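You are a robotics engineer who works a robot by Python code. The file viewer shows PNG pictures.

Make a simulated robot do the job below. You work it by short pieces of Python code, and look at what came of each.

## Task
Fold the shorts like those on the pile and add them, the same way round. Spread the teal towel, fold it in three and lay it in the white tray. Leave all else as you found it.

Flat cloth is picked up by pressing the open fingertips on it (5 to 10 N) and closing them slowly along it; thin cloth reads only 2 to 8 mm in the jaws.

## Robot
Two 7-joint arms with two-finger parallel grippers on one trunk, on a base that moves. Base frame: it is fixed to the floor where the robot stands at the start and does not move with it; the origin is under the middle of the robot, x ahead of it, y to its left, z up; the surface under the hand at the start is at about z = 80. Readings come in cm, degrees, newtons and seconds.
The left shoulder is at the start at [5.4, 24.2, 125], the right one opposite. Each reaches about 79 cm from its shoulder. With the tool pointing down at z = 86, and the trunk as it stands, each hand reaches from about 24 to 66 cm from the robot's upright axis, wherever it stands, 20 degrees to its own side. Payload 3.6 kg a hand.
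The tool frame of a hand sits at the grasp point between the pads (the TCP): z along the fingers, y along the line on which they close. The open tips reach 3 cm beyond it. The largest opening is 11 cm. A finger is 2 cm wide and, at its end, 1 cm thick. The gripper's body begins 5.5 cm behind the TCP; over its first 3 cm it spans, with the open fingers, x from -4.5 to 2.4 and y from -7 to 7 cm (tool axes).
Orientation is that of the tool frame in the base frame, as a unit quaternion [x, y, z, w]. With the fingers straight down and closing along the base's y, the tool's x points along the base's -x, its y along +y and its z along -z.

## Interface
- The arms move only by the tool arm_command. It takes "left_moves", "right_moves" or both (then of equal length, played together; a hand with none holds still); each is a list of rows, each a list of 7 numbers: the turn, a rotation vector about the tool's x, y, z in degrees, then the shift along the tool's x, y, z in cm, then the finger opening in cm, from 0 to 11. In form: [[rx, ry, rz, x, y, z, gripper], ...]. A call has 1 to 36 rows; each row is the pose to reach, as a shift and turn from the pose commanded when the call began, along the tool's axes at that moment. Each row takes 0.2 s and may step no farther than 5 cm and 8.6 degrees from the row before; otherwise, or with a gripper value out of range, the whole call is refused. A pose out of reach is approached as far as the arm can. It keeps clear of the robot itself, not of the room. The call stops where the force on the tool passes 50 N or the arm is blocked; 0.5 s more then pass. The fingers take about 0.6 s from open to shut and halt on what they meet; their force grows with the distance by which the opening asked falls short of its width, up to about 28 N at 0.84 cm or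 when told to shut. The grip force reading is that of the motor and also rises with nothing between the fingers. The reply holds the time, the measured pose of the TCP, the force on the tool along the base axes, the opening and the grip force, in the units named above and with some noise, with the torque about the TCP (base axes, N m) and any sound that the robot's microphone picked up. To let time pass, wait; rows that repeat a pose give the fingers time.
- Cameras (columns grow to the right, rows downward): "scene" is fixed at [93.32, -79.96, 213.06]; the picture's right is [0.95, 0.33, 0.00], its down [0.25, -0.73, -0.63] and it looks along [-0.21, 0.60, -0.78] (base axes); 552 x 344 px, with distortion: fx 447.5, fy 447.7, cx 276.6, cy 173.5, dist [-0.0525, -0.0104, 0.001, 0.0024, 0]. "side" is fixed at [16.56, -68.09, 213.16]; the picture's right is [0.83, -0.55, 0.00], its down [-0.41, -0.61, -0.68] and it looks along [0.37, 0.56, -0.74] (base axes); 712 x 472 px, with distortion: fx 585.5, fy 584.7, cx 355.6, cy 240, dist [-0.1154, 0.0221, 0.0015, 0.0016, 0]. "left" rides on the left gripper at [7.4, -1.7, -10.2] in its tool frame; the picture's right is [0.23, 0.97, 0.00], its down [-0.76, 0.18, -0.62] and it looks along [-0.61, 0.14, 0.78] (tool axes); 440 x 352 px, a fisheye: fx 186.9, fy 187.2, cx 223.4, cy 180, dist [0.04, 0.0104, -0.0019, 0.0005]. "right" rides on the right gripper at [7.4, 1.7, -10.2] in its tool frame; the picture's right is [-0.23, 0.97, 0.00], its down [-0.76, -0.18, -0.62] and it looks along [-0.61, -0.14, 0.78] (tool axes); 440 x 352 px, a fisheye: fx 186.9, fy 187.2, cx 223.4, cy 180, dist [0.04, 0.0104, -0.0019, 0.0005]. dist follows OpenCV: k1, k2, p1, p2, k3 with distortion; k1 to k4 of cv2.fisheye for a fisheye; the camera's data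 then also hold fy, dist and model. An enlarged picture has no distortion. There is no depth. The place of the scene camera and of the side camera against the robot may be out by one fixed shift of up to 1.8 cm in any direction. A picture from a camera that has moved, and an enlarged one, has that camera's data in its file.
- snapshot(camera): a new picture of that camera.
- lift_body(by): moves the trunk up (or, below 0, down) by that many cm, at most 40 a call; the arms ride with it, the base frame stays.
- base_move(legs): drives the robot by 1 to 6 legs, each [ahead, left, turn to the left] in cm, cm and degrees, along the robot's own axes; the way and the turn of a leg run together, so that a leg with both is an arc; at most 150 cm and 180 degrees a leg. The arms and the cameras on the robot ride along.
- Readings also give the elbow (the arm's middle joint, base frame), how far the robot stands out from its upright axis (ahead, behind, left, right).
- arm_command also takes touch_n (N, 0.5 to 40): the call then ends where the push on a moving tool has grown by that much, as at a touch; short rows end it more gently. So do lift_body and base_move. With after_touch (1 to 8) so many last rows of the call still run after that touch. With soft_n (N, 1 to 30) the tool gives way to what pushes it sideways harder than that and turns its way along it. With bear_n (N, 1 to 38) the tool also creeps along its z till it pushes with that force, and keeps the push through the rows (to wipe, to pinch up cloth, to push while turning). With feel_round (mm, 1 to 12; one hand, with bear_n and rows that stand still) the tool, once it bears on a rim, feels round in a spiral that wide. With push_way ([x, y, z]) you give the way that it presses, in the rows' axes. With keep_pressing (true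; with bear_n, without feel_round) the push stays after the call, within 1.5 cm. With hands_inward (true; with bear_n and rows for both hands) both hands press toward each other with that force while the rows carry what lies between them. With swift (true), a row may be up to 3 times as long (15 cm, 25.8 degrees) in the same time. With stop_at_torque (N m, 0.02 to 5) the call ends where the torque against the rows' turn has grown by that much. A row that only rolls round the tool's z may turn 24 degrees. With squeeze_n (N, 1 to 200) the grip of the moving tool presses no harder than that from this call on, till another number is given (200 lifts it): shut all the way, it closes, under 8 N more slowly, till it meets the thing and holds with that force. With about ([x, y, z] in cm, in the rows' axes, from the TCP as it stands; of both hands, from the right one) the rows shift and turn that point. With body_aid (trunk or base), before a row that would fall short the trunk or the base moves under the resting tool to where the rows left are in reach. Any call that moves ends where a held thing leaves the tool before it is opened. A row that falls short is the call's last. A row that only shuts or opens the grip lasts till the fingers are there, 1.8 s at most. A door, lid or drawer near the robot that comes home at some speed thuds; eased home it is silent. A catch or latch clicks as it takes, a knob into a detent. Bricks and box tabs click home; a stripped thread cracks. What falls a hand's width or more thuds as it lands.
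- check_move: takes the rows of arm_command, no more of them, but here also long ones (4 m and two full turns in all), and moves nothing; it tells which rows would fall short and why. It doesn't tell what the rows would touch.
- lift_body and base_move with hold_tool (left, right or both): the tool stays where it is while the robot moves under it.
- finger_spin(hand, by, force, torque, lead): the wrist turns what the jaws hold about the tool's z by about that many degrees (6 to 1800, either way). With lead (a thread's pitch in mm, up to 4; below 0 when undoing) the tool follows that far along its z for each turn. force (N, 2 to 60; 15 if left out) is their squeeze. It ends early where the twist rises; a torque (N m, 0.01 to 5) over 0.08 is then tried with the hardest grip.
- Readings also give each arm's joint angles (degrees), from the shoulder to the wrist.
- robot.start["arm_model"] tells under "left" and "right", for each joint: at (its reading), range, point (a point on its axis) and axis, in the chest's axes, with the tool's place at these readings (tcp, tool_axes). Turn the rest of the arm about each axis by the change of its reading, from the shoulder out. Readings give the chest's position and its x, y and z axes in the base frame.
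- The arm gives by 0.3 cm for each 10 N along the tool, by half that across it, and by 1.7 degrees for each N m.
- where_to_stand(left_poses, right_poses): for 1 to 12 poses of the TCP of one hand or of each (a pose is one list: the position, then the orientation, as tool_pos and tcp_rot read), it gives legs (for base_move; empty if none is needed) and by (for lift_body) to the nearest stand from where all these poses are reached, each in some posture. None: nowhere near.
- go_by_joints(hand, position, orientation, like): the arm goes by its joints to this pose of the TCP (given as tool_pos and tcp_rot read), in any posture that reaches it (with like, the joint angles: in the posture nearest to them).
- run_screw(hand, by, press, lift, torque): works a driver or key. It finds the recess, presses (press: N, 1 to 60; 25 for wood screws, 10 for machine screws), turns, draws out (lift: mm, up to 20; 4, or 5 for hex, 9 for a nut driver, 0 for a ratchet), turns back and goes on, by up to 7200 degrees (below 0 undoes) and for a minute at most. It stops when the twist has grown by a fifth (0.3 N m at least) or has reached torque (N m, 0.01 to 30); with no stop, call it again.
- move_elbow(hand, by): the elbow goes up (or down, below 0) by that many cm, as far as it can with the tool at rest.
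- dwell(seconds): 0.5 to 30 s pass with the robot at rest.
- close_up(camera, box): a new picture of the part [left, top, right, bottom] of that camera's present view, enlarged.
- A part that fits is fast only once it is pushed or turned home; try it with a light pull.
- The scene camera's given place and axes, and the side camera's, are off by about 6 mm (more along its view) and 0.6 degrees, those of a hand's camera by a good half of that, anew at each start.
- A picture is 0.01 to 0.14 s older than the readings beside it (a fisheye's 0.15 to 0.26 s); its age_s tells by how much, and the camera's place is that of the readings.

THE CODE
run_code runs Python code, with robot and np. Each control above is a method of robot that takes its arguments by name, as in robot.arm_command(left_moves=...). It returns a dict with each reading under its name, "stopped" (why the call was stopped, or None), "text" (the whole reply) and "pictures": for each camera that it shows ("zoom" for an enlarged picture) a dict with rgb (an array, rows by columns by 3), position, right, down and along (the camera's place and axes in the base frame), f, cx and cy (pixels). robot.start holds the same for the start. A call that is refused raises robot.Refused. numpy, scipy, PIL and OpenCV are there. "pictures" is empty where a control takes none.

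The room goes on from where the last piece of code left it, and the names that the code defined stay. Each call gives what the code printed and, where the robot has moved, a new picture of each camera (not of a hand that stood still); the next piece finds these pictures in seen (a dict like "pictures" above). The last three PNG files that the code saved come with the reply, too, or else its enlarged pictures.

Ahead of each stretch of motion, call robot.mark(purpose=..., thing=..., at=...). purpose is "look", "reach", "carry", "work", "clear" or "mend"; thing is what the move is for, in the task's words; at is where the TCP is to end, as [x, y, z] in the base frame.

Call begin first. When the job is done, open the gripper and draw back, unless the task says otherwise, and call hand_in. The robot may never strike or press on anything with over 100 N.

Request:
begin()

```text
The code runs in /workdir/runs/start0.
time_s: 0.0
left_tool_pos: [46.16, 31.44, 99.35]
left_tcp_rot: [0.001, 1.0, 0.001, 0.001]
left_force: [0.0, 0.0, 0.0]
left_wrist_torque: [0.0, 0.0, 0.0]
left_opening: 11.02
left_gripper_force: 0.0
left_joint angles: [69.4, 57.3, -67.8, 103.5, 114.0, -113.9, 80.5]
left_elbow: [23.1, 49.01, 117.59]
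right_tool_pos: [43.16, -7.39, 106.0]
right_tcp_rot: [0.003, 1.0, 0.001, 0.002]
right_force: [0.0, 0.0, 0.0]
right_wrist_torque: [0.0, 0.0, 0.0]
right_opening: 11.02
right_gripper_force: 0.0
right_joint angles: [107.8, 24.5, -104.6, 105.1, -109.5, 93.2, -129.2]
right_elbow: [34.49, -34.51, 130.5]
trunk travel left (down, up): [-36.5, 39.8]
robot x, y, heading: [0.13, 0.25, -0.1]
stands out: [51.0, 27.0, 56.0, 41.0]
chest position: [3.51, 0.01, 125.13]
chest axes: [[0.9954, 0.0, -0.0962], [0.0, 1.0, -0.0001], [0.0962, 0.0001, 0.9954]]
at 0 s; pictures: scene, right, left, side
```

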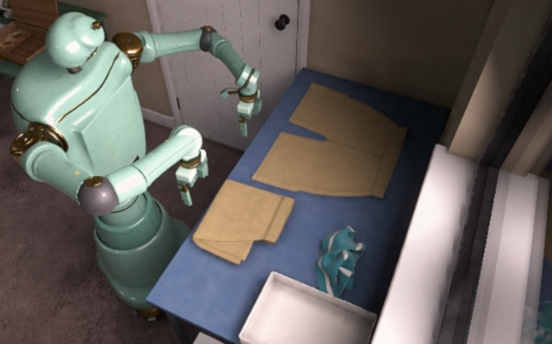

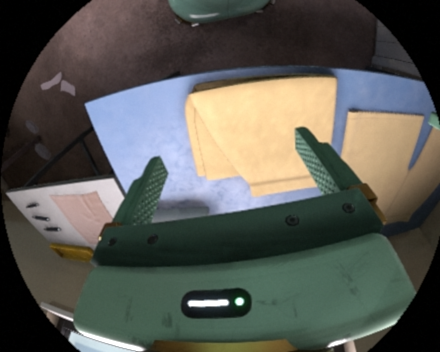

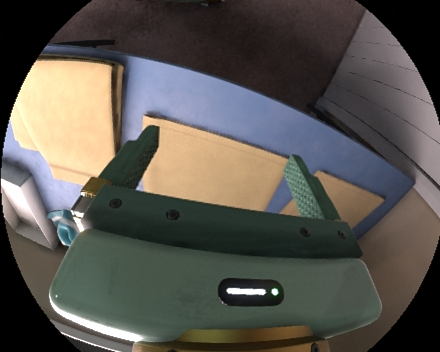

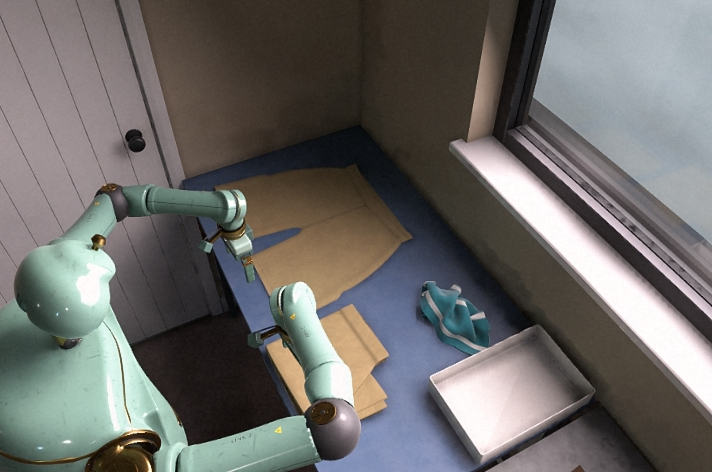

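```python
print(robot.start.keys())
for k,v in robot.start['pictures'].items():
    print(k,{a:(b if a!='rgb' else b.shape) for a,b in v.items()})
print(robot.start['arm_model'])
from PIL import Image
z=robot.close_up(camera='scene',box=[180,165,310,275])
print(z['text'])
Image.fromarray(z['pictures']['zoom']['rgb']).save('a.png')
z2=robot.close_up(camera='scene',box=[235,70,425,215])
Image.fromarray(z2['pictures']['zoom']['rgb']).save('b.png')
z3=robot.close_up(camera='right',box=[170,60,350,210])
Image.fromarray(z3['pictures']['zoom']['rgb']).save('c.png')
print({a:(b if a!='rgb' else b.shape) for a,b in z3['pictures']['zoom'].items()})
```

```text
dict_keys(['stopped', 'text', 'time_s', 'left_tool_pos', 'left_tcp_rot', 'left_force', 'left_wrist_torque', 'left_opening', 'left_gripper_force', 'left_joint angles', 'left_elbow', 'right_tool_pos', 'right_tcp_rot', 'right_force', 'right_wrist_torque', 'right_opening', 'right_gripper_force', 'right_joint angles', 'right_elbow', 'trunk travel left (down, up)', 'robot x, y, heading', 'stands out', 'chest position', 'chest axes', 'pictures', 'arm_model'])
scene {'position': array([ 93.32, -79.96, 213.06]), 'right': array([0.9454, 0.3259, 0.    ]), 'down': array([ 0.253 , -0.7337, -0.6306]), 'along': array([-0.2056,  0.5962, -0.7761]), 'f': 447.5, 'cx': 276.6, 'cy': 173.5, 'fy': 447.7, 'dist': array([-0.0525, -0.0104,  0.001 ,  0.0024,  0.    ]), 'model': 'radial', 'age_s': 0.109, 'rgb': (344, 552, 3)}
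right {'position': array([ 35.69,  -5.65, 116.02]), 'right': array([0.2318, 0.9727, 0.0038]), 'down': array([ 0.7595, -0.1834,  0.6242]), 'along': array([ 0.6079, -0.1418, -0.7813]), 'f': 186.9, 'cx': 223.4, 'cy': 180.0, 'fy': 187.2, 'dist': array([ 0.04  ,  0.0104, -0.0019,  0.0005]), 'model': 'fisheye', 'age_s': 0.242, 'rgb': (352, 440, 3)}
left {'position': array([ 38.66,  29.61, 109.53]), 'right': array([-0.2264,  0.974 ,  0.0039]), 'down': array([0.7616, 0.1746, 0.6241]), 'along': array([ 0.6072,  0.1443, -0.7813]), 'f': 186.9, 'cx': 223.4, 'cy': 180.0, 'fy': 187.2, 'dist': array([ 0.04  ,  0.0104, -0.0019,  0.0005]), 'model': 'fisheye', 'age_s': 0.217, 'rgb': (352, 440, 3)}
side {'position': array([ 16.56, -68.09, 213.16]), 'right': array([ 0.8333, -0.5529,  0.    ]), 'down': array([-0.4073, -0.6139, -0.6762]), 'along': array([ 0.3739,  0.5635, -0.7367]), 'f': 585.5, 'cx': 355.6, 'cy': 240.0, 'fy': 584.7, 'dist': array([-0.1154,  0.0221,  0.0015,  0.0016,  0.    ]), 'model': 'radial', 'age_s': 0.099, 'rgb': (472, 712, 3)}
{'left': {'at': [69.44, 57.31, -67.76, 103.46, 113.97, -113.9, 80.52], 'range': [[-66.0, 170.0], [-23.0, 147.0], [-147.0, 147.0], [2.0, 144.0], [-164.0, 164.0], [-164.0, 164.0], [-172.0, 172.0]], 'point': [[1.93, 17.35, 0.02], [1.93, 24.16, 0.02], [6.67, 32.04, -1.75], [20.23, 48.96, -5.64], [28.89, 44.72, -4.99], [43.01, 31.36, -2.58], [43.55, 31.38, -8.05]], 'axis': [[0.0, -1.0, -0.0001], [0.3507, -0.0001, 0.9365], [-0.5058, -0.8417, 0.1893], [-0.0262, -0.2043, -0.9786], [-0.7209, 0.682, -0.1231], [-0.8993, -0.1426, 0.4134], [-0.0983, -0.0028, 0.9952]], 'slides': [False, False, False, False, False, False, False], 'tcp': [44.88, 31.42, -21.49], 'tool_axes': [[-0.9952, 0.0017, -0.0983], [0.0015, 1.0, 0.003], [0.0983, 0.0028, -0.9952]]}, 'right': {'at':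 [107.8, 24.5, -104.63, 105.11, -109.51, 93.15, -129.2], 'range': [[-66.0, 170.0], [-23.0, 147.0], [-147.0, 147.0], [2.0, 144.0], [-164.0, 164.0], [-164.0, 164.0], [-172.0, 172.0]], 'point': [[1.93, -17.38, 0.02], [1.93, -24.18, 0.02], [10.04, -28.07, 2.63], [30.3, -34.56, 8.37], [35.09, -26.22, 7.35], [39.35, -7.46, 3.7], [39.9, -7.45, -1.77]], 'axis': [[0.0, -1.0, -0.0001], [0.3061, 0.0001, -0.952], [0.8663, -0.4147, 0.2785], [-0.1965, 0.2297, 0.9532], [0.2175, 0.9582, -0.186], [-0.6147, 0.5522, -0.5632], [0.0999, 0.0022, -0.995]], 'slides': [False, False, False, False, False, False, False], 'tcp': [41.25, -7.42, -15.2], 'tool_axes': [[-0.995, 0.0057, -0.0999], [0.0055, 1.0, 0.0028], [0.0999, 0.0022, -0.995]]}}
3.14 times; it has an f, cx and cy of its own
{'position': array([ 35.69,  -5.65, 116.02]), 'right': array([0.2318, 0.9727, 0.0038]), 'down': array([ 0.7595, -0.1834,  0.6242]), 'along': array([ 0.6079, -0.1418, -0.7813]), 'f': 353.3, 'cx': 117.9, 'cy': 339.2, 'age_s': 0.242, 'rgb': (440, 440, 3)}
at 0 s; pictures: a.png, b.png, c.png
```

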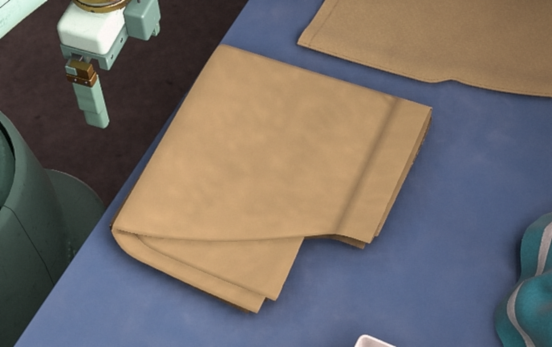

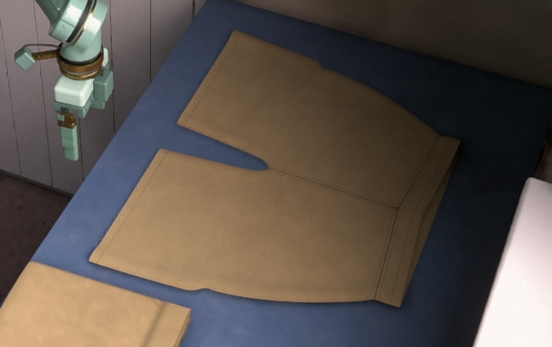

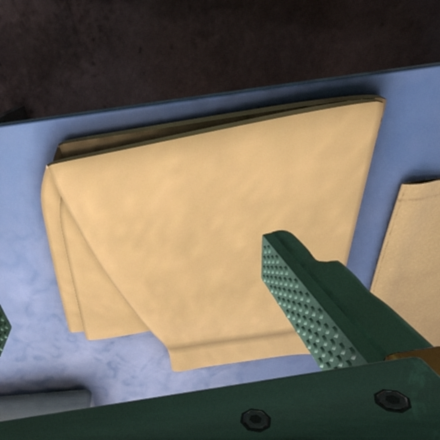

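```python
import cv2
from PIL import Image, ImageDraw
from scipy.spatial.transform import Rotation as R
def proj(cam,P):
    P=np.asarray(P,float); sh=P.shape[:-1]
    d=P.reshape(-1,3)-cam['position']
    x=d@cam['right']; y=d@cam['down']; z=d@cam['along']
    m=cam.get('model'); fy=cam.get('fy',cam['f'])
    if m=='fisheye':
        r=np.hypot(x,y)+1e-9; th=np.arctan2(r,z); k=cam['dist']
        td=th*(1+k[0]*th**2+k[1]*th**4+k[2]*th**6+k[3]*th**8)
        u=x/r*td; v=y/r*td
    else:
        u=x/z; v=y/z
        if m=='radial':
            k1,k2,p1,p2,k3=cam['dist']; r2=u*u+v*v; s=1+k1*r2+k2*r2**2+k3*r2**3
            u,v=u*s+2*p1*u*v+p2*(r2+2*u*u), v*s+p1*(r2+2*v*v)+2*p2*u*v
        u=np.where(z>0,u,1e3)
    return np.stack([cam['cx']+cam['f']*u,cam['cy']+fy*v],-1).reshape(sh+(2,))
def ray(cam,px):
    m=cam.get('model'); fy=cam.get('fy',cam['f'])
    K=np.array([[cam['f'],0,cam['cx']],[0,fy,cam['cy']],[0,0,1.]])
    p=np.array(px,float).reshape(1,1,2)
    if m=='fisheye': u,v=cv2.fisheye.undistortPoints(p,K,np.array(cam['dist'],float)).ravel()
    elif m=='radial': u,v=cv2.undistortPoints(p,K,np.array(cam['dist'],float)).ravel()
    else: u,v=(px[0]-cam['cx'])/cam['f'],(px[1]-cam['cy'])/fy
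    d=u*cam['right']+v*cam['down']+cam['along']
    return d/np.linalg.norm(d)
def onz(cam,px,z=80):
    d=ray(cam,px); return cam['position']+d*(z-cam['position'][2])/d[2]
def tri(*obs):
    A=np.zeros((3,3));b=np.zeros(3)
    for cam,px in obs:
        d=ray(cam,px);M=np.eye(3)-np.outer(d,d);A+=M;b+=M@cam['position']
    p=np.linalg.solve(A,b)
    return p,[np.linalg.norm(np.cross(p-c['position'],ray(c,px))) for c,px in obs]
def ortho(cam,xr,yr,z=80,s=10,grid=5,gain=1.0):
    # picture: up = +x, left = +y
    xs=np.arange(xr[1],xr[0],-1/s); ys=np.arange(yr[1],yr[0],-1/s)
    X,Y=np.meshgrid(xs,ys,indexing='ij')
    uv=proj(cam,np.stack([X,Y,np.full_like(X,z)],-1)).astype(np.float32)
    im=cv2.remap(cam['rgb'],uv[...,0],uv[...,1],cv2.INTER_CUBIC)
    if gain!=1: im=(255*(im/255.)**(1/gain)).astype(np.uint8)
    im=Image.fromarray(im)
    if grid:
        d=ImageDraw.Draw(im,'RGBA')
        for x in range(int(np.ceil(xr[0]/grid)*grid),int(xr[1])+1,grid):
            d.line([(0,(xr[1]-x)*s),(im.width,(xr[1]-x)*s)],fill=(255,255,255,50)); d.text((2,(xr[1]-x)*s),str(x),fill=(255,255,0,255))
        for y in range(int(np.ceil(yr[0]/grid)*grid),int(yr[1])+1,grid):
            d.line([((yr[1]-y)*s,0),((yr[1]-y)*s,im.height)],fill=(255,255,255,50)); d.text(((yr[1]-y)*s+2,2),str(y),fill=(255,255,0,255))
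    return im
full=dict(robot.start['pictures'])
def zoomw(name,xr,yr,z=80,zh=None):
    c=full[name] if name in('scene','side') else seen[name]
    pts=[[x,y,zz] for x in np.linspace(*xr,5) for y in np.linspace(*yr,5) for zz in (z,zh or z)]
    uv=proj(c,pts); H,W=c['rgb'].shape[:2]
    b=[max(0,uv[:,0].min()),max(0,uv[:,1].min()),min(W,uv[:,0].max()),min(H,uv[:,1].max())]
    return robot.close_up(camera=name,box=[int(round(v)) for v in b])['pictures']['zoom']
def top(name,xr,yr,z=80,s=10,grid=5,gain=1.3,tile=25):
    # mosaic of enlarged pictures
    nx=int(np.ceil((xr[1]-xr[0])/tile)); ny=int(np.ceil((yr[1]-yr[0])/tile))
    xs=np.arange(xr[1],xr[0],-1/s); ys=np.arange(yr[1],yr[0],-1/s)
    X,Y=np.meshgrid(xs,ys,indexing='ij'); P=np.stack([X,Y,np.full_like(X,z)],-1)
    out=np.zeros(X.shape+(3,),np.uint8)
    xi=np.linspace(0,len(xs),nx+1).astype(int); yi=np.linspace(0,len(ys),ny+1).astype(int)
    for i in range(nx):
        for j in range(ny):
            sl=(slice(xi[i],xi[i+1]),slice(yi[j],yi[j+1])); p=P[sl]
            try: c=zoomw(name,(p[...,0].min()-1,p[...,0].max()+1),(p[...,1].min()-1,p[...,1].max()+1),z)
            except Exception as e: continue
            uv=proj(c,p).astype(np.float32); out[sl]=cv2.remap(c['rgb'],uv[...,0],uv[...,1],cv2.INTER_CUBIC)
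    im=Image.fromarray((255*(out/255.)**(1/gain)).astype(np.uint8))
    if grid:
        d=ImageDraw.Draw(im,'RGBA')
        for x in range(int(np.ceil(xr[0]/grid)*grid),int(xr[1])+1,grid):
            d.line([(0,(xr[1]-x)*s),(im.width,(xr[1]-x)*s)],fill=(255,255,255,50)); d.text((2,(xr[1]-x)*s),str(x),fill=(255,255,0,255))
        for y in range(int(np.ceil(yr[0]/grid)*grid),int(yr[1])+1,grid):
            d.line([((yr[1]-y)*s,0),((yr[1]-y)*s,im.height)],fill=(255,255,255,50)); d.text(((yr[1]-y)*s+2,2),str(y),fill=(255,255,0,255))
    return im
top('scene',(30,115),(-60,90),s=8,tile=40).save('a.png')
top('side',(30,115),(-60,90),s=8,tile=40).save('b.png')
```

```text
at 0 s; pictures: a.png, b.png
```

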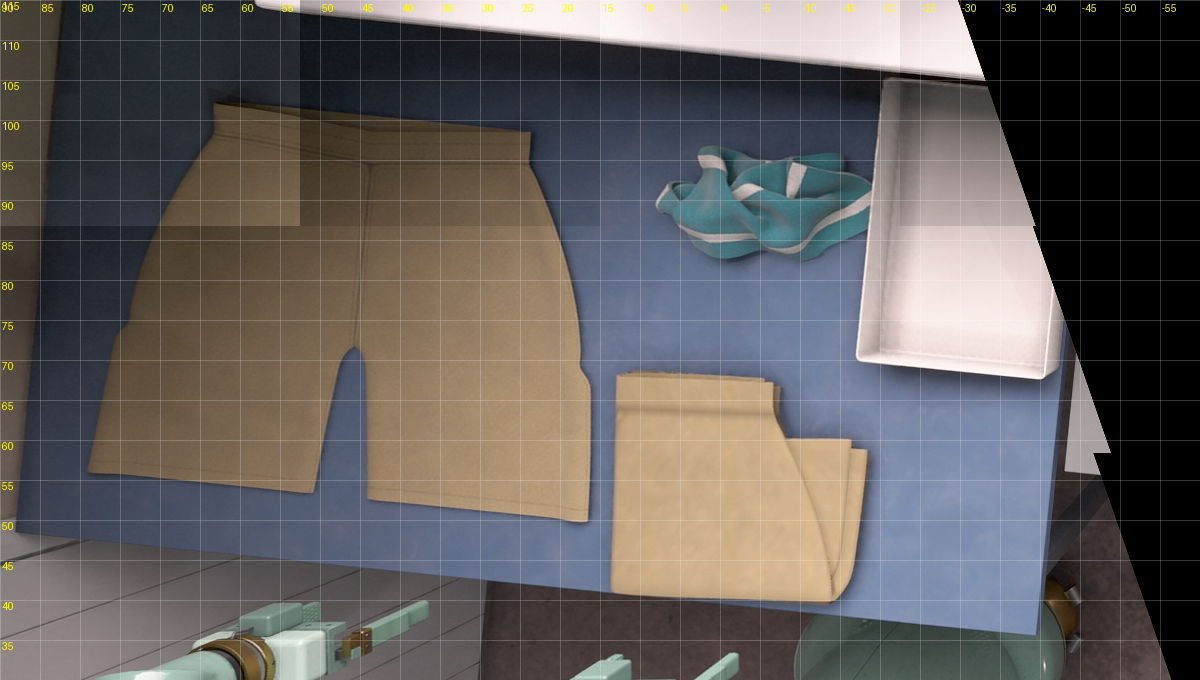

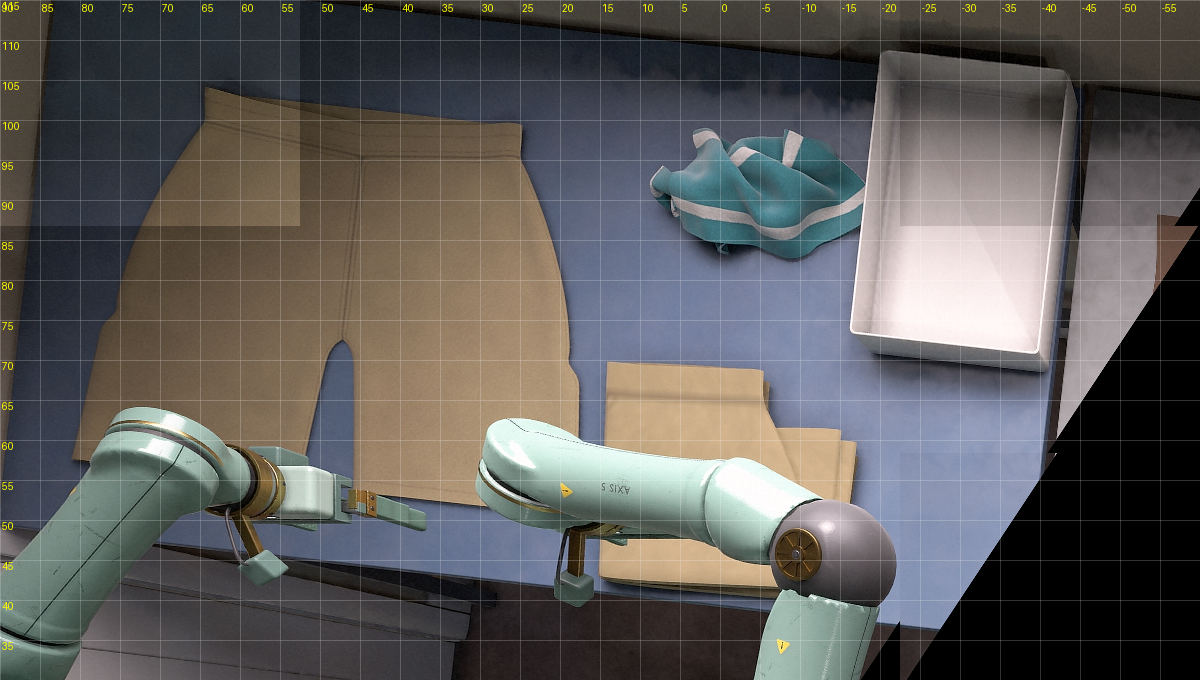

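```python
def zs(name,box,fn=None,gain=1.3,sc=1.6):
    c=robot.close_up(camera=name,box=box)['pictures']['zoom']
    im=Image.fromarray((255*(c['rgb']/255.)**(1/gain)).astype(np.uint8))
    im=im.resize((int(im.width*sc),int(im.height*sc)),Image.LANCZOS)
    if fn: im.save(fn)
    c=dict(c); c['im']=im; c['sc']=sc
    return c
c1=zs('scene',[188,215,288,272],'a.png',sc=2)
c2=zs('side',[320,295,410,430],'b.png',sc=2)
c3=zs('left',[0,40,160,200],'c.png',sc=2,gain=0.8)
```

```text
at 0 s; pictures: a.png, b.png, c.png
```

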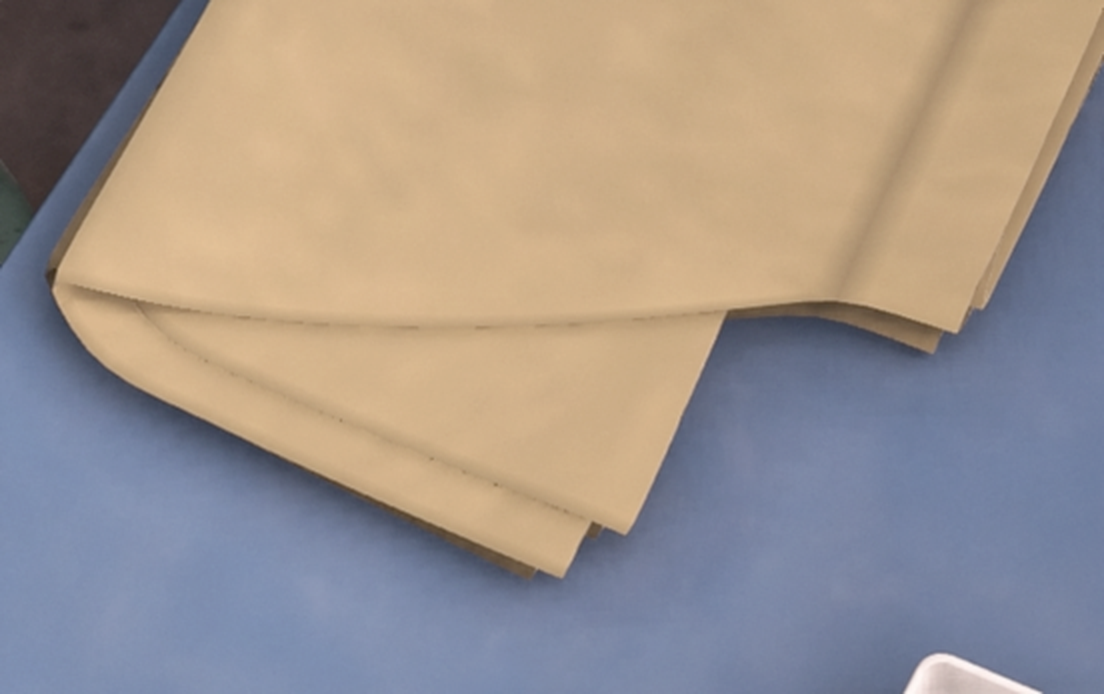

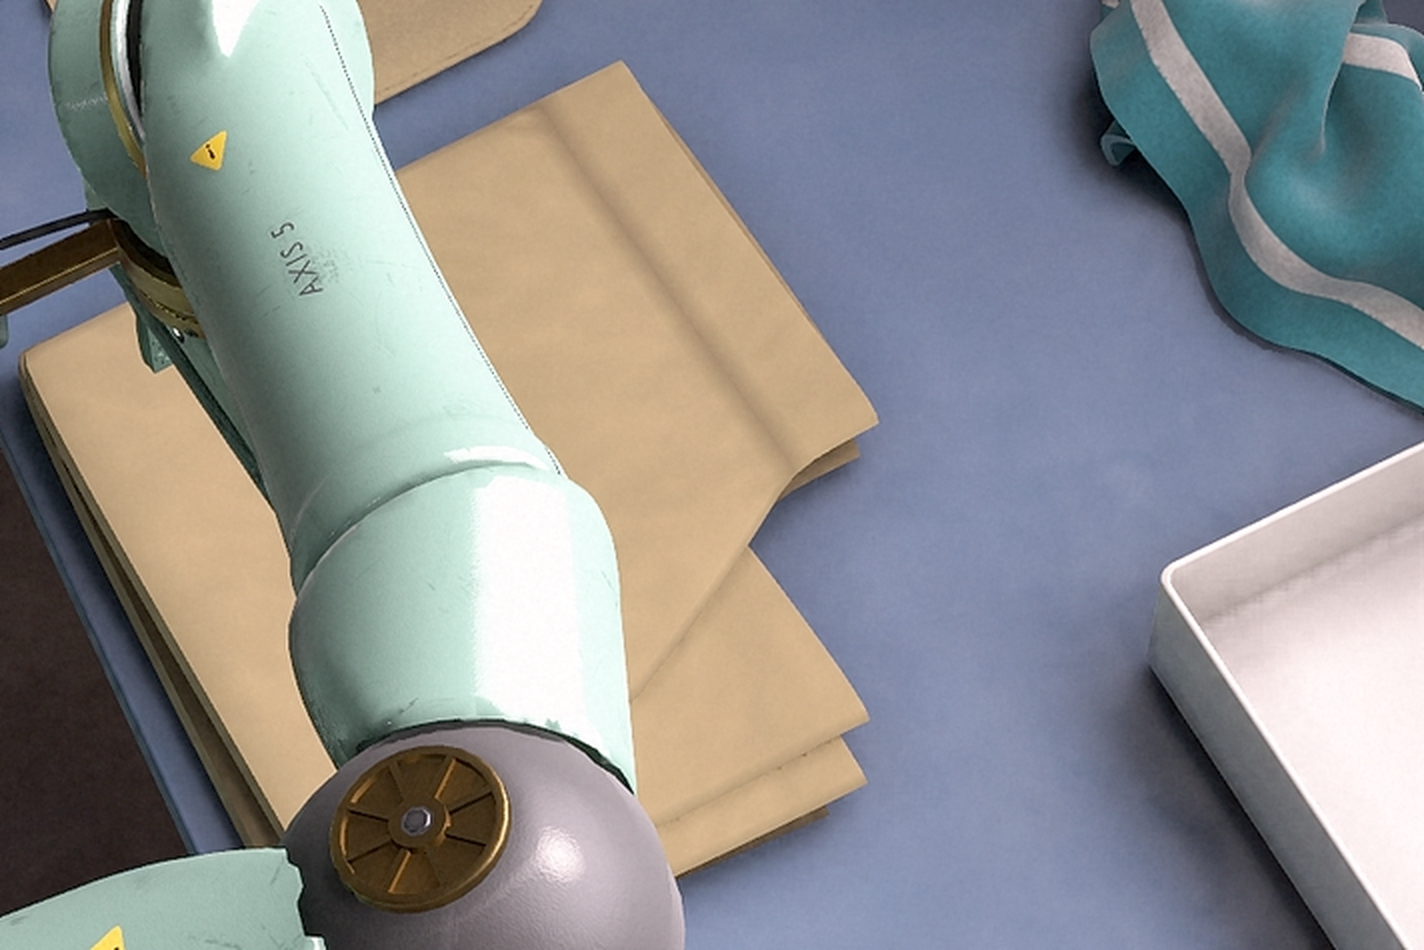

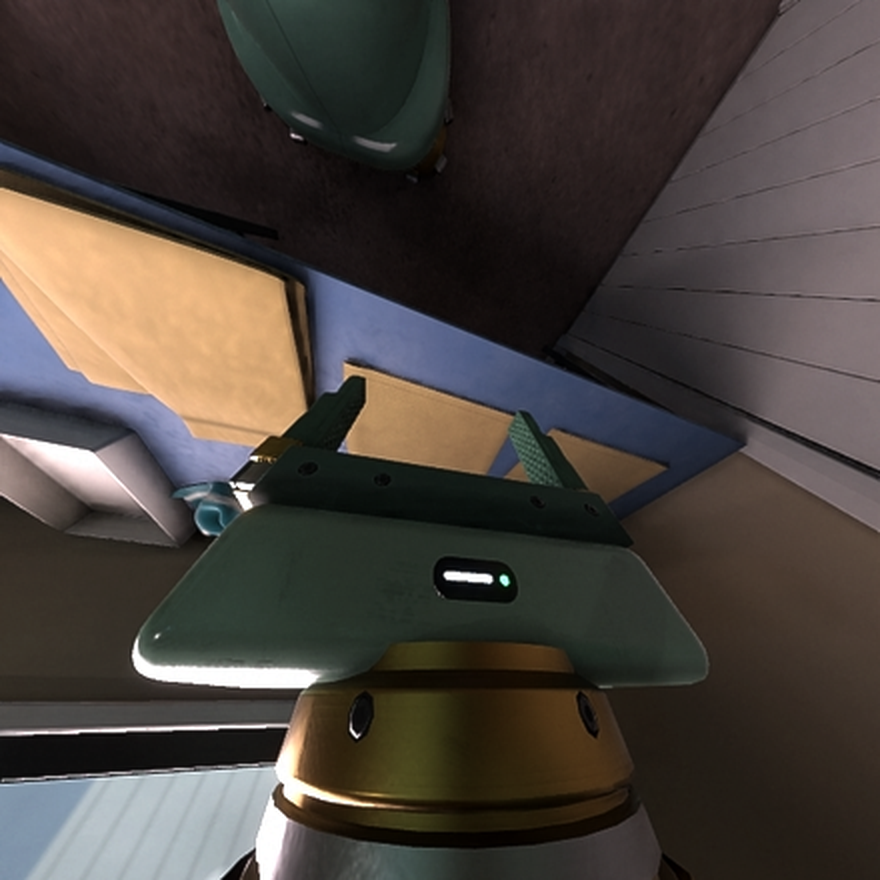

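```python
t1=zs('scene',[300,218,385,303],'a.png',sc=2.4,gain=1.6)
t2=zs('side',[405,270,505,365],'b.png',sc=2,gain=1.6)
t3=zs('side',[310,150,430,260],'c.png',sc=2,gain=1.6)
```

```text
at 0 s; pictures: a.png, b.png, c.png
```

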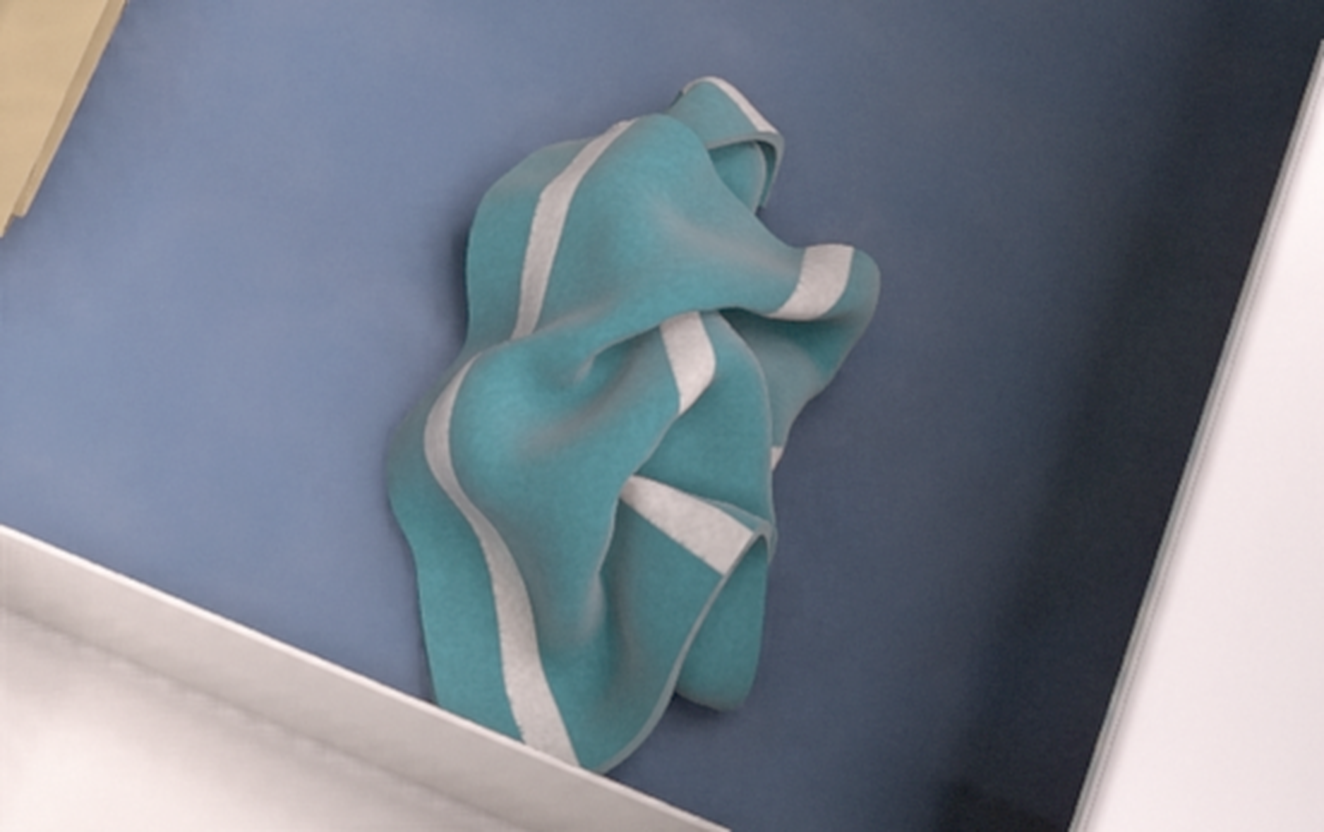

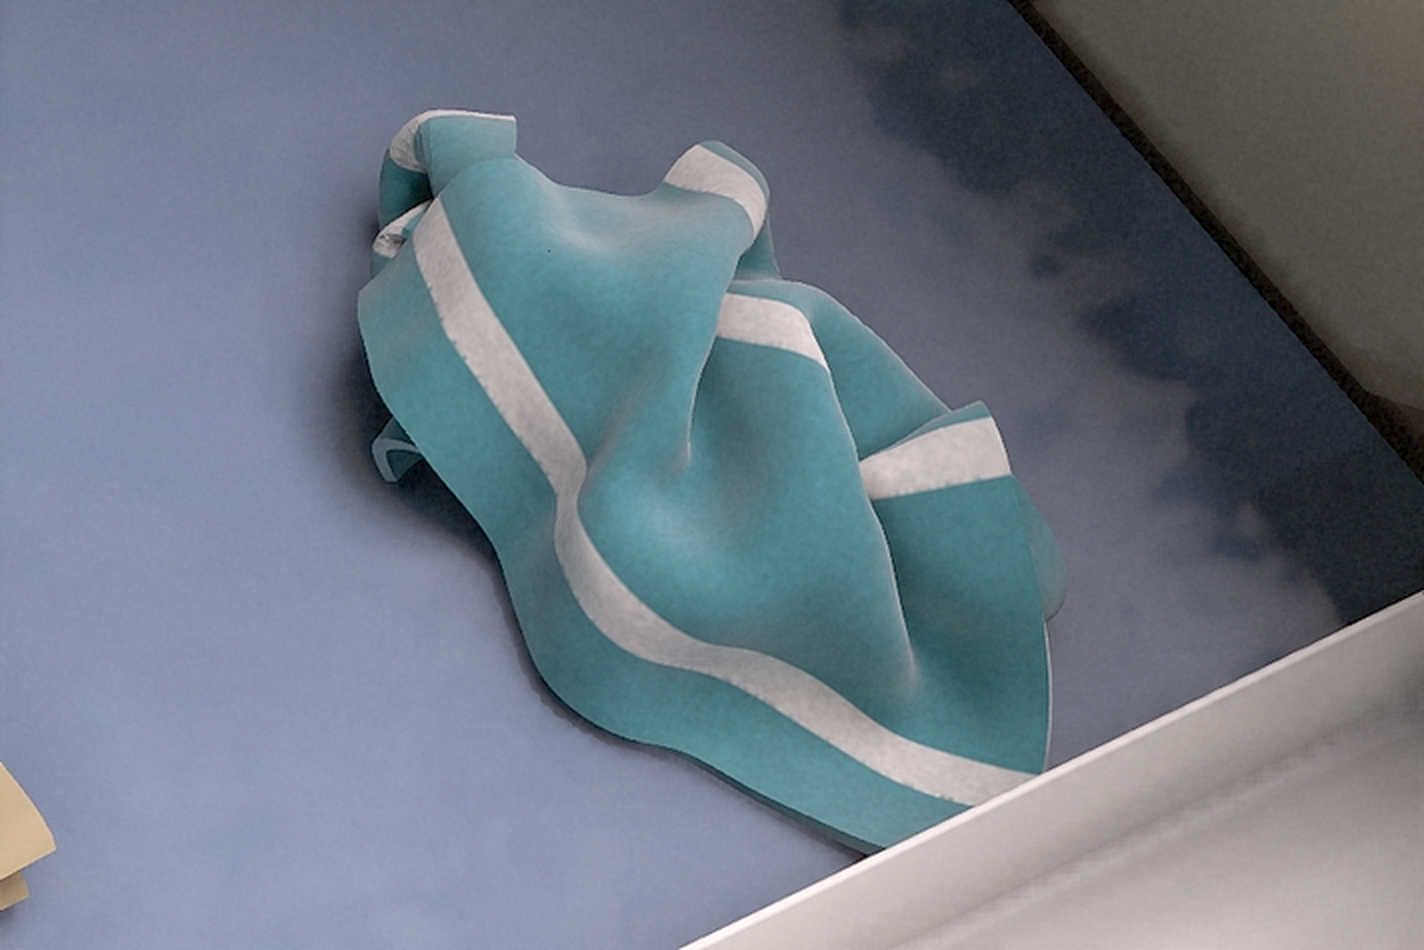

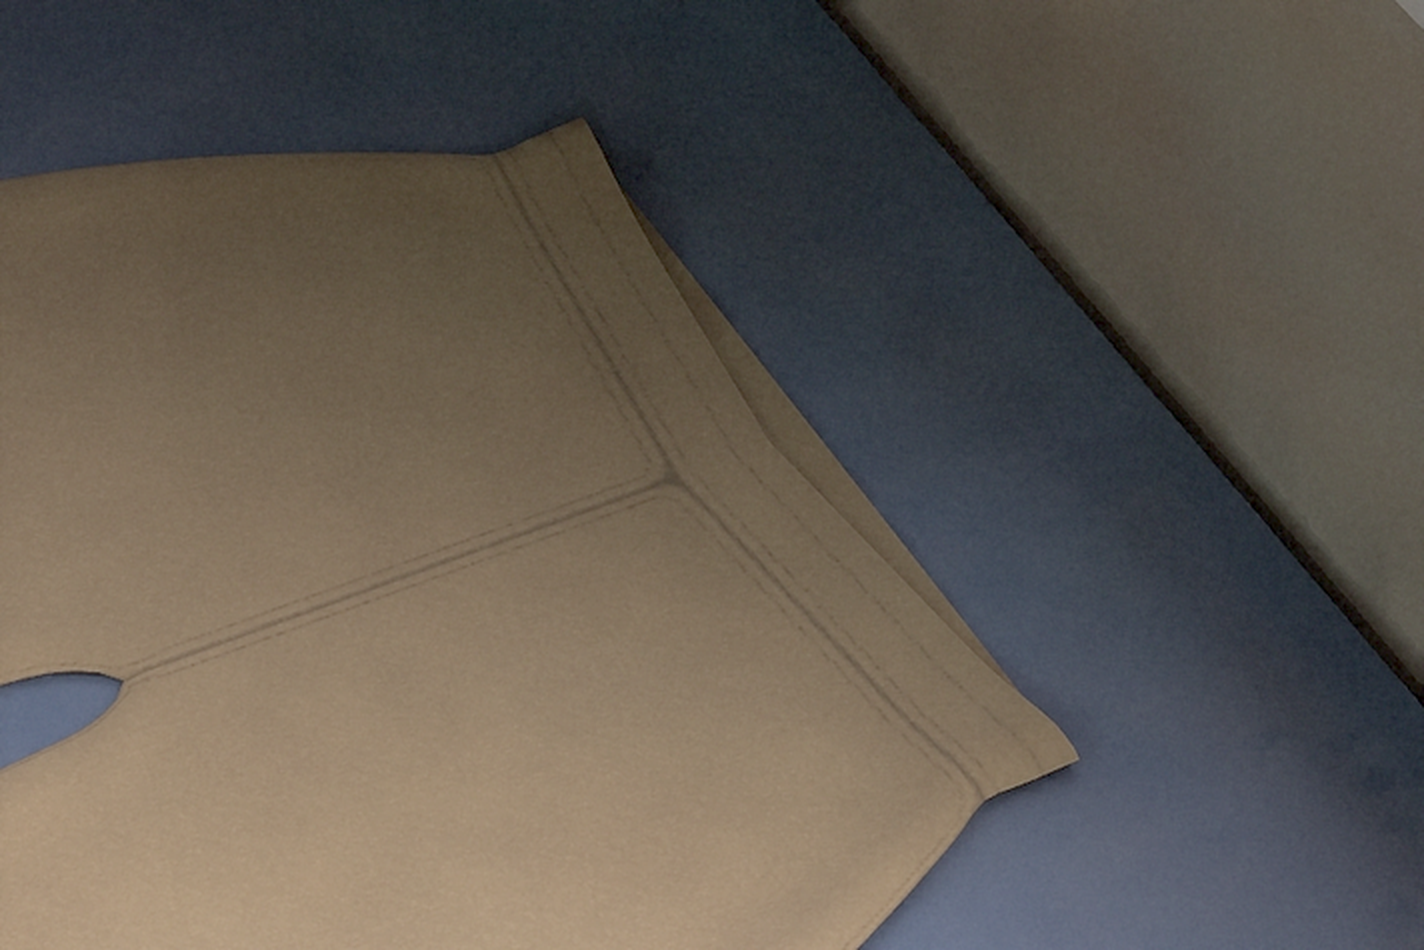

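```python
S=full['scene'];D=full['side']
for n,a,b in [('sill corner',(437,145),(450,143)),('knob',(284,21),(136,141)),('table FL',(304,69),(181,181)),('table BL',(449,109),(360,126)),('crotch',(327,140),(302,229)),('waistR',(383,198),(412,238)),('waistL',(408,129),(356,164)),('tray FL',(273,272),(430,377))]:
    p,e=tri((S,a),(D,b)); print(n,p.round(1),np.round(e,2))
def Q(yaw=0,tilt=0,tdir=0):
    # down-pointing tool, yaw about z; then fingers leaned by tilt toward compass direction tdir
    r=R.from_euler('z',yaw,degrees=True)*R.from_quat([0,1,0,0])
    ax=np.array([np.sin(np.radians(tdir)),-np.cos(np.radians(tdir)),0])
    return R.from_rotvec(ax*np.radians(tilt))*r
print(Q(0,30,0).as_matrix().round(2))
def P7(p,r): return list(map(float,p))+list(map(float,r.as_quat()))
for x in (70,80,90,100):
    r=robot.where_to_stand(left_poses=[P7([x,30,83],Q())]); print(x,r['text'])
r=robot.where_to_stand(left_poses=[P7([58,76,83],Q()),P7([52,20,84],Q())],right_poses=[P7([97,60,83],Q()),P7([95,27,84],Q())]); print(r)
```

```text
sill corner [109.6  24.7 112.3] [0.32 0.32]
knob [ 38.7  88.5 102.9] [0.25 0.25]
table FL [49.1 89.3 79.4] [1.03 1.03]
table BL [117.4  80.9  80.5] [0.17 0.17]
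crotch [72.  45.2 81.2] [0.56 0.56]
waistR [98.8 24.2 80.3] [0.32 0.32]
waistL [102.1  60.3  83. ] [0.46 0.46]
tray FL [ 71.3 -19.   85.1] [0.56 0.56]
[[-0.87  0.    0.5 ]
 [ 0.    1.    0.  ]
 [-0.5   0.   -0.87]]
70 legs: [[15.0, 7.5, 0.0]]
by: -10.0
80 legs: [[30.0, 0.0, 0.0]]
by: -10.0
90 legs: [[30.0, 0.0, 0.0], [0.0, 0.0, -15.0]]
by: -10.0
100 legs: [[30.0, 15.0, 0.0], [0.0, 0.0, -60.0]]
by: -10.0
{'stopped': None, 'text': 'legs: None\nby: None', 'legs': None, 'by': None, 'pictures': {}}
at 0 s; pictures: scene, side
```

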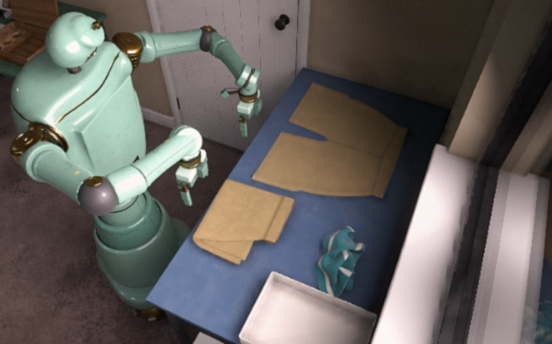

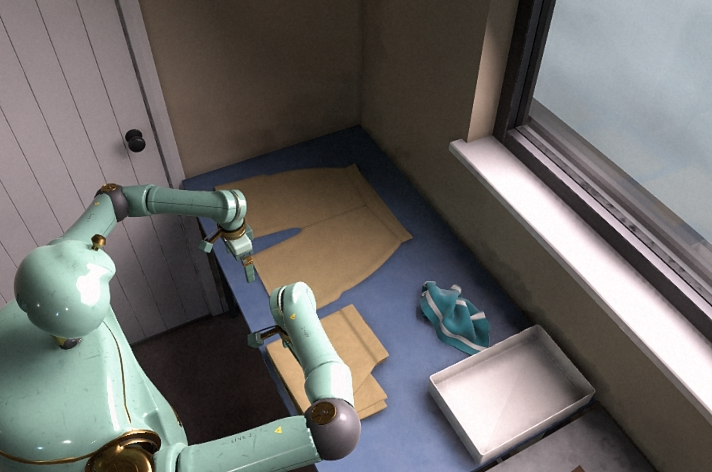

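```python
AM=robot.start['arm_model']
def fk(hand,q,chestp,chestR):
    m=AM[hand]; Rr=np.eye(3); t=np.zeros(3); pts=[]
    for i in range(7):
        p=np.array(m['point'][i]); a=np.array(m['axis'][i]); a=a/np.linalg.norm(a)
        pts.append(Rr@p+t)
        Ri=cv2.Rodrigues(a*np.radians(q[i]-m['at'][i]))[0]
        t=Rr@(p-Ri@p)+t; Rr=Rr@Ri
    tcp=Rr@np.array(m['tcp'])+t; T=Rr@np.array(m['tool_axes']).T
    return chestp+chestR@tcp, chestR@T, np.array([chestp+chestR@p for p in pts])
st=robot.start
cp=np.array(st['chest position']); cR=np.array(st['chest axes']).T
for h in('left','right'):
    p,T,pts=fk(h,st[h+'_joint angles'],cp,cR); print(p.round(2),T.round(2),pts.round(1)); print(np.linalg.norm(np.diff(pts,axis=0),axis=1))
b1=zs('scene',[60,150,260,344],'a.png',sc=1.8,gain=1.8)
b2=zs('right',[120,0,340,120],'b.png',sc=2,gain=1.8)
for x in (60,65,70,75,80):
    print(x,robot.check_move(left_moves=[[0,0,0,-(x-46.16),6,16,11]])['text'])
```

```text
[46.07 31.4  99.37] [[-1.  0.  0.]
 [ 0.  1.  0.]
 [-0.  0. -1.]] [[  5.4  17.4 125. ]
 [  5.4  24.2 125. ]
 [ 10.   32.  122.7]
 [ 23.1  49.  117.5]
 [ 31.8  44.7 117.4]
 [ 46.1  31.3 118.4]
 [ 46.1  31.4 112.9]]
[ 6.81000003  9.36469662 22.02978684  9.66440304 19.58785144  5.49683404]
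[ 43.1   -7.41 106.05] [[-1.    0.01  0.  ]
 [ 0.01  1.    0.  ]
 [-0.    0.   -1.  ]] [[  5.4 -17.4 125. ]
 [  5.4 -24.2 125. ]
 [ 13.8 -28.1 126.8]
 [ 34.5 -34.5 130.6]
 [ 39.1 -26.2 129.1]
 [ 43.   -7.4 125. ]
 [ 43.1  -7.4 119.5]]
[ 6.80000003  9.36595811 22.03556805  9.67174619 19.58089767  5.49779822]
60 every row is in reach
65 left hand would fall short: row 1 (row 1: the arm is stretched; short by 5.0 cm and 0.0 degrees; the last pose is in reach with the trunk moved by -20.0 cm; with body_aid the robot looks for a place from which the rows are in reach)
70 left hand would fall short: row 1 (row 1: the arm is stretched; short by 9.6 cm and 0.0 degrees; the last pose is in reach with the trunk moved by -30.0 cm; with body_aid the robot looks for a place from which the rows are in reach)
75 left hand would fall short: row 1 (row 1: the arm is stretched; short by 14.3 cm and 0.0 degrees; the last pose is in reach with the trunk moved by -30.0 cm; with body_aid the robot looks for a place from which the rows are in reach)
80 left hand would fall short: row 1 (row 1: the arm is stretched; short by 18.9 cm and 0.0 degrees; no clear posture reaches the last pose from here; it does with the base 10.0 cm ahead and 0.0 to the left and the trunk moved by -30.0; with body_aid the robot looks for a place from which the rows are in reach)
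at 0 s; pictures: scene, side, a.png, b.png
```

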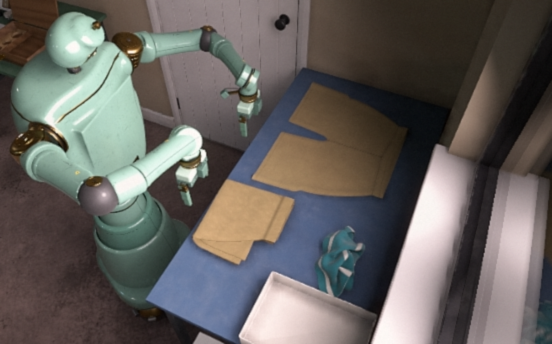

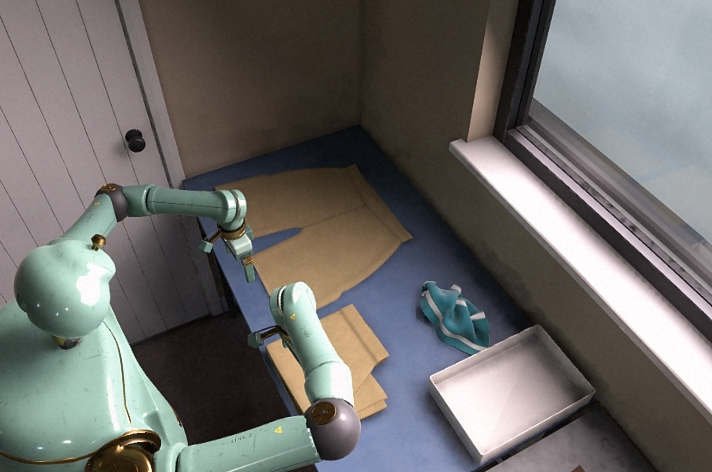

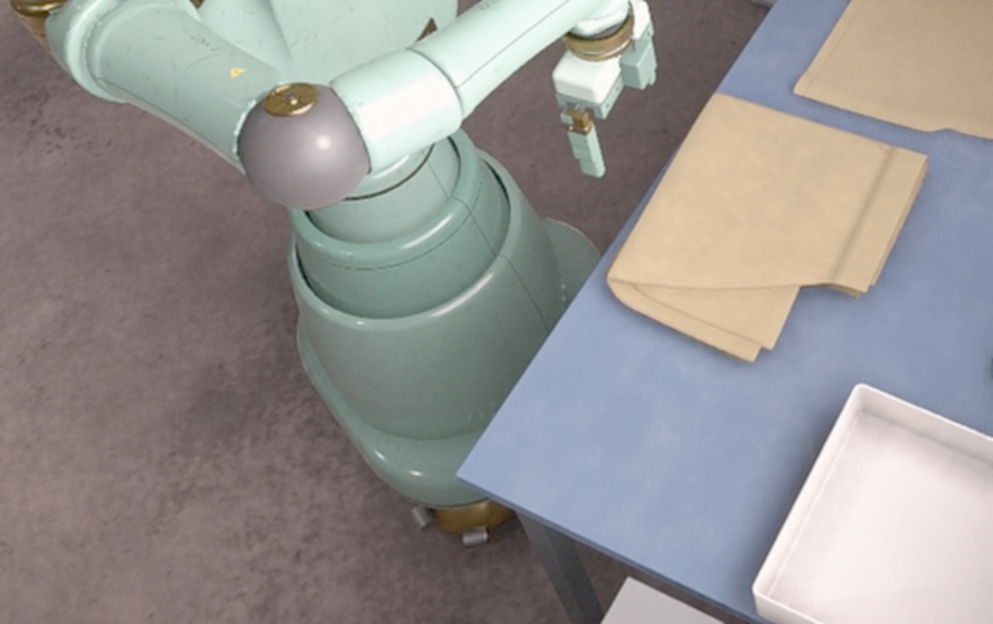

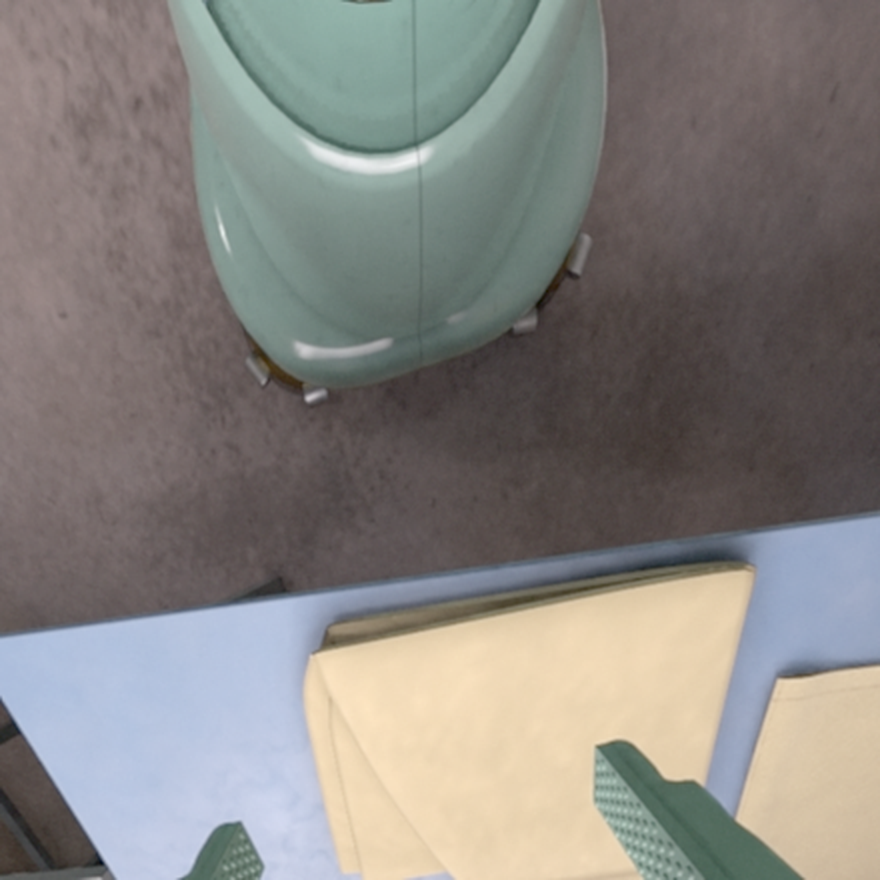

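```python
def overlay(c,polys,fn,col=(255,0,0)):
    im=c['im'].copy(); d=ImageDraw.Draw(im)
    for P in polys:
        uv=(proj(c,P)+0.5)*c['sc']-0.5
        if len(uv)==1: u,v=uv[0]; d.ellipse([u-4,v-4,u+4,v+4],outline=col)
        else: d.line([tuple(x) for x in uv],fill=col,width=1)
    im.save(fn)
b1=zs('scene',[0,10,260,344],None,sc=3,gain=1.8)
t=np.linspace(0,2*np.pi,50)
circ=lambda r,z,c=(0,0):np.stack([c[0]+r*np.cos(t),c[1]+r*np.sin(t),z+0*t],-1)
overlay(b1,[circ(9,80),circ(12,60),circ(15,45),circ(27,10),circ(14,100),circ(15,120,(3,0))]+[[[0,0,z]] for z in range(0,150,10)],'a.png')
top('scene',(45,107),(10,85),s=16,tile=40,z=80.3).save('b.png')
```

```text
at 0 s; pictures: a.png, b.png
```

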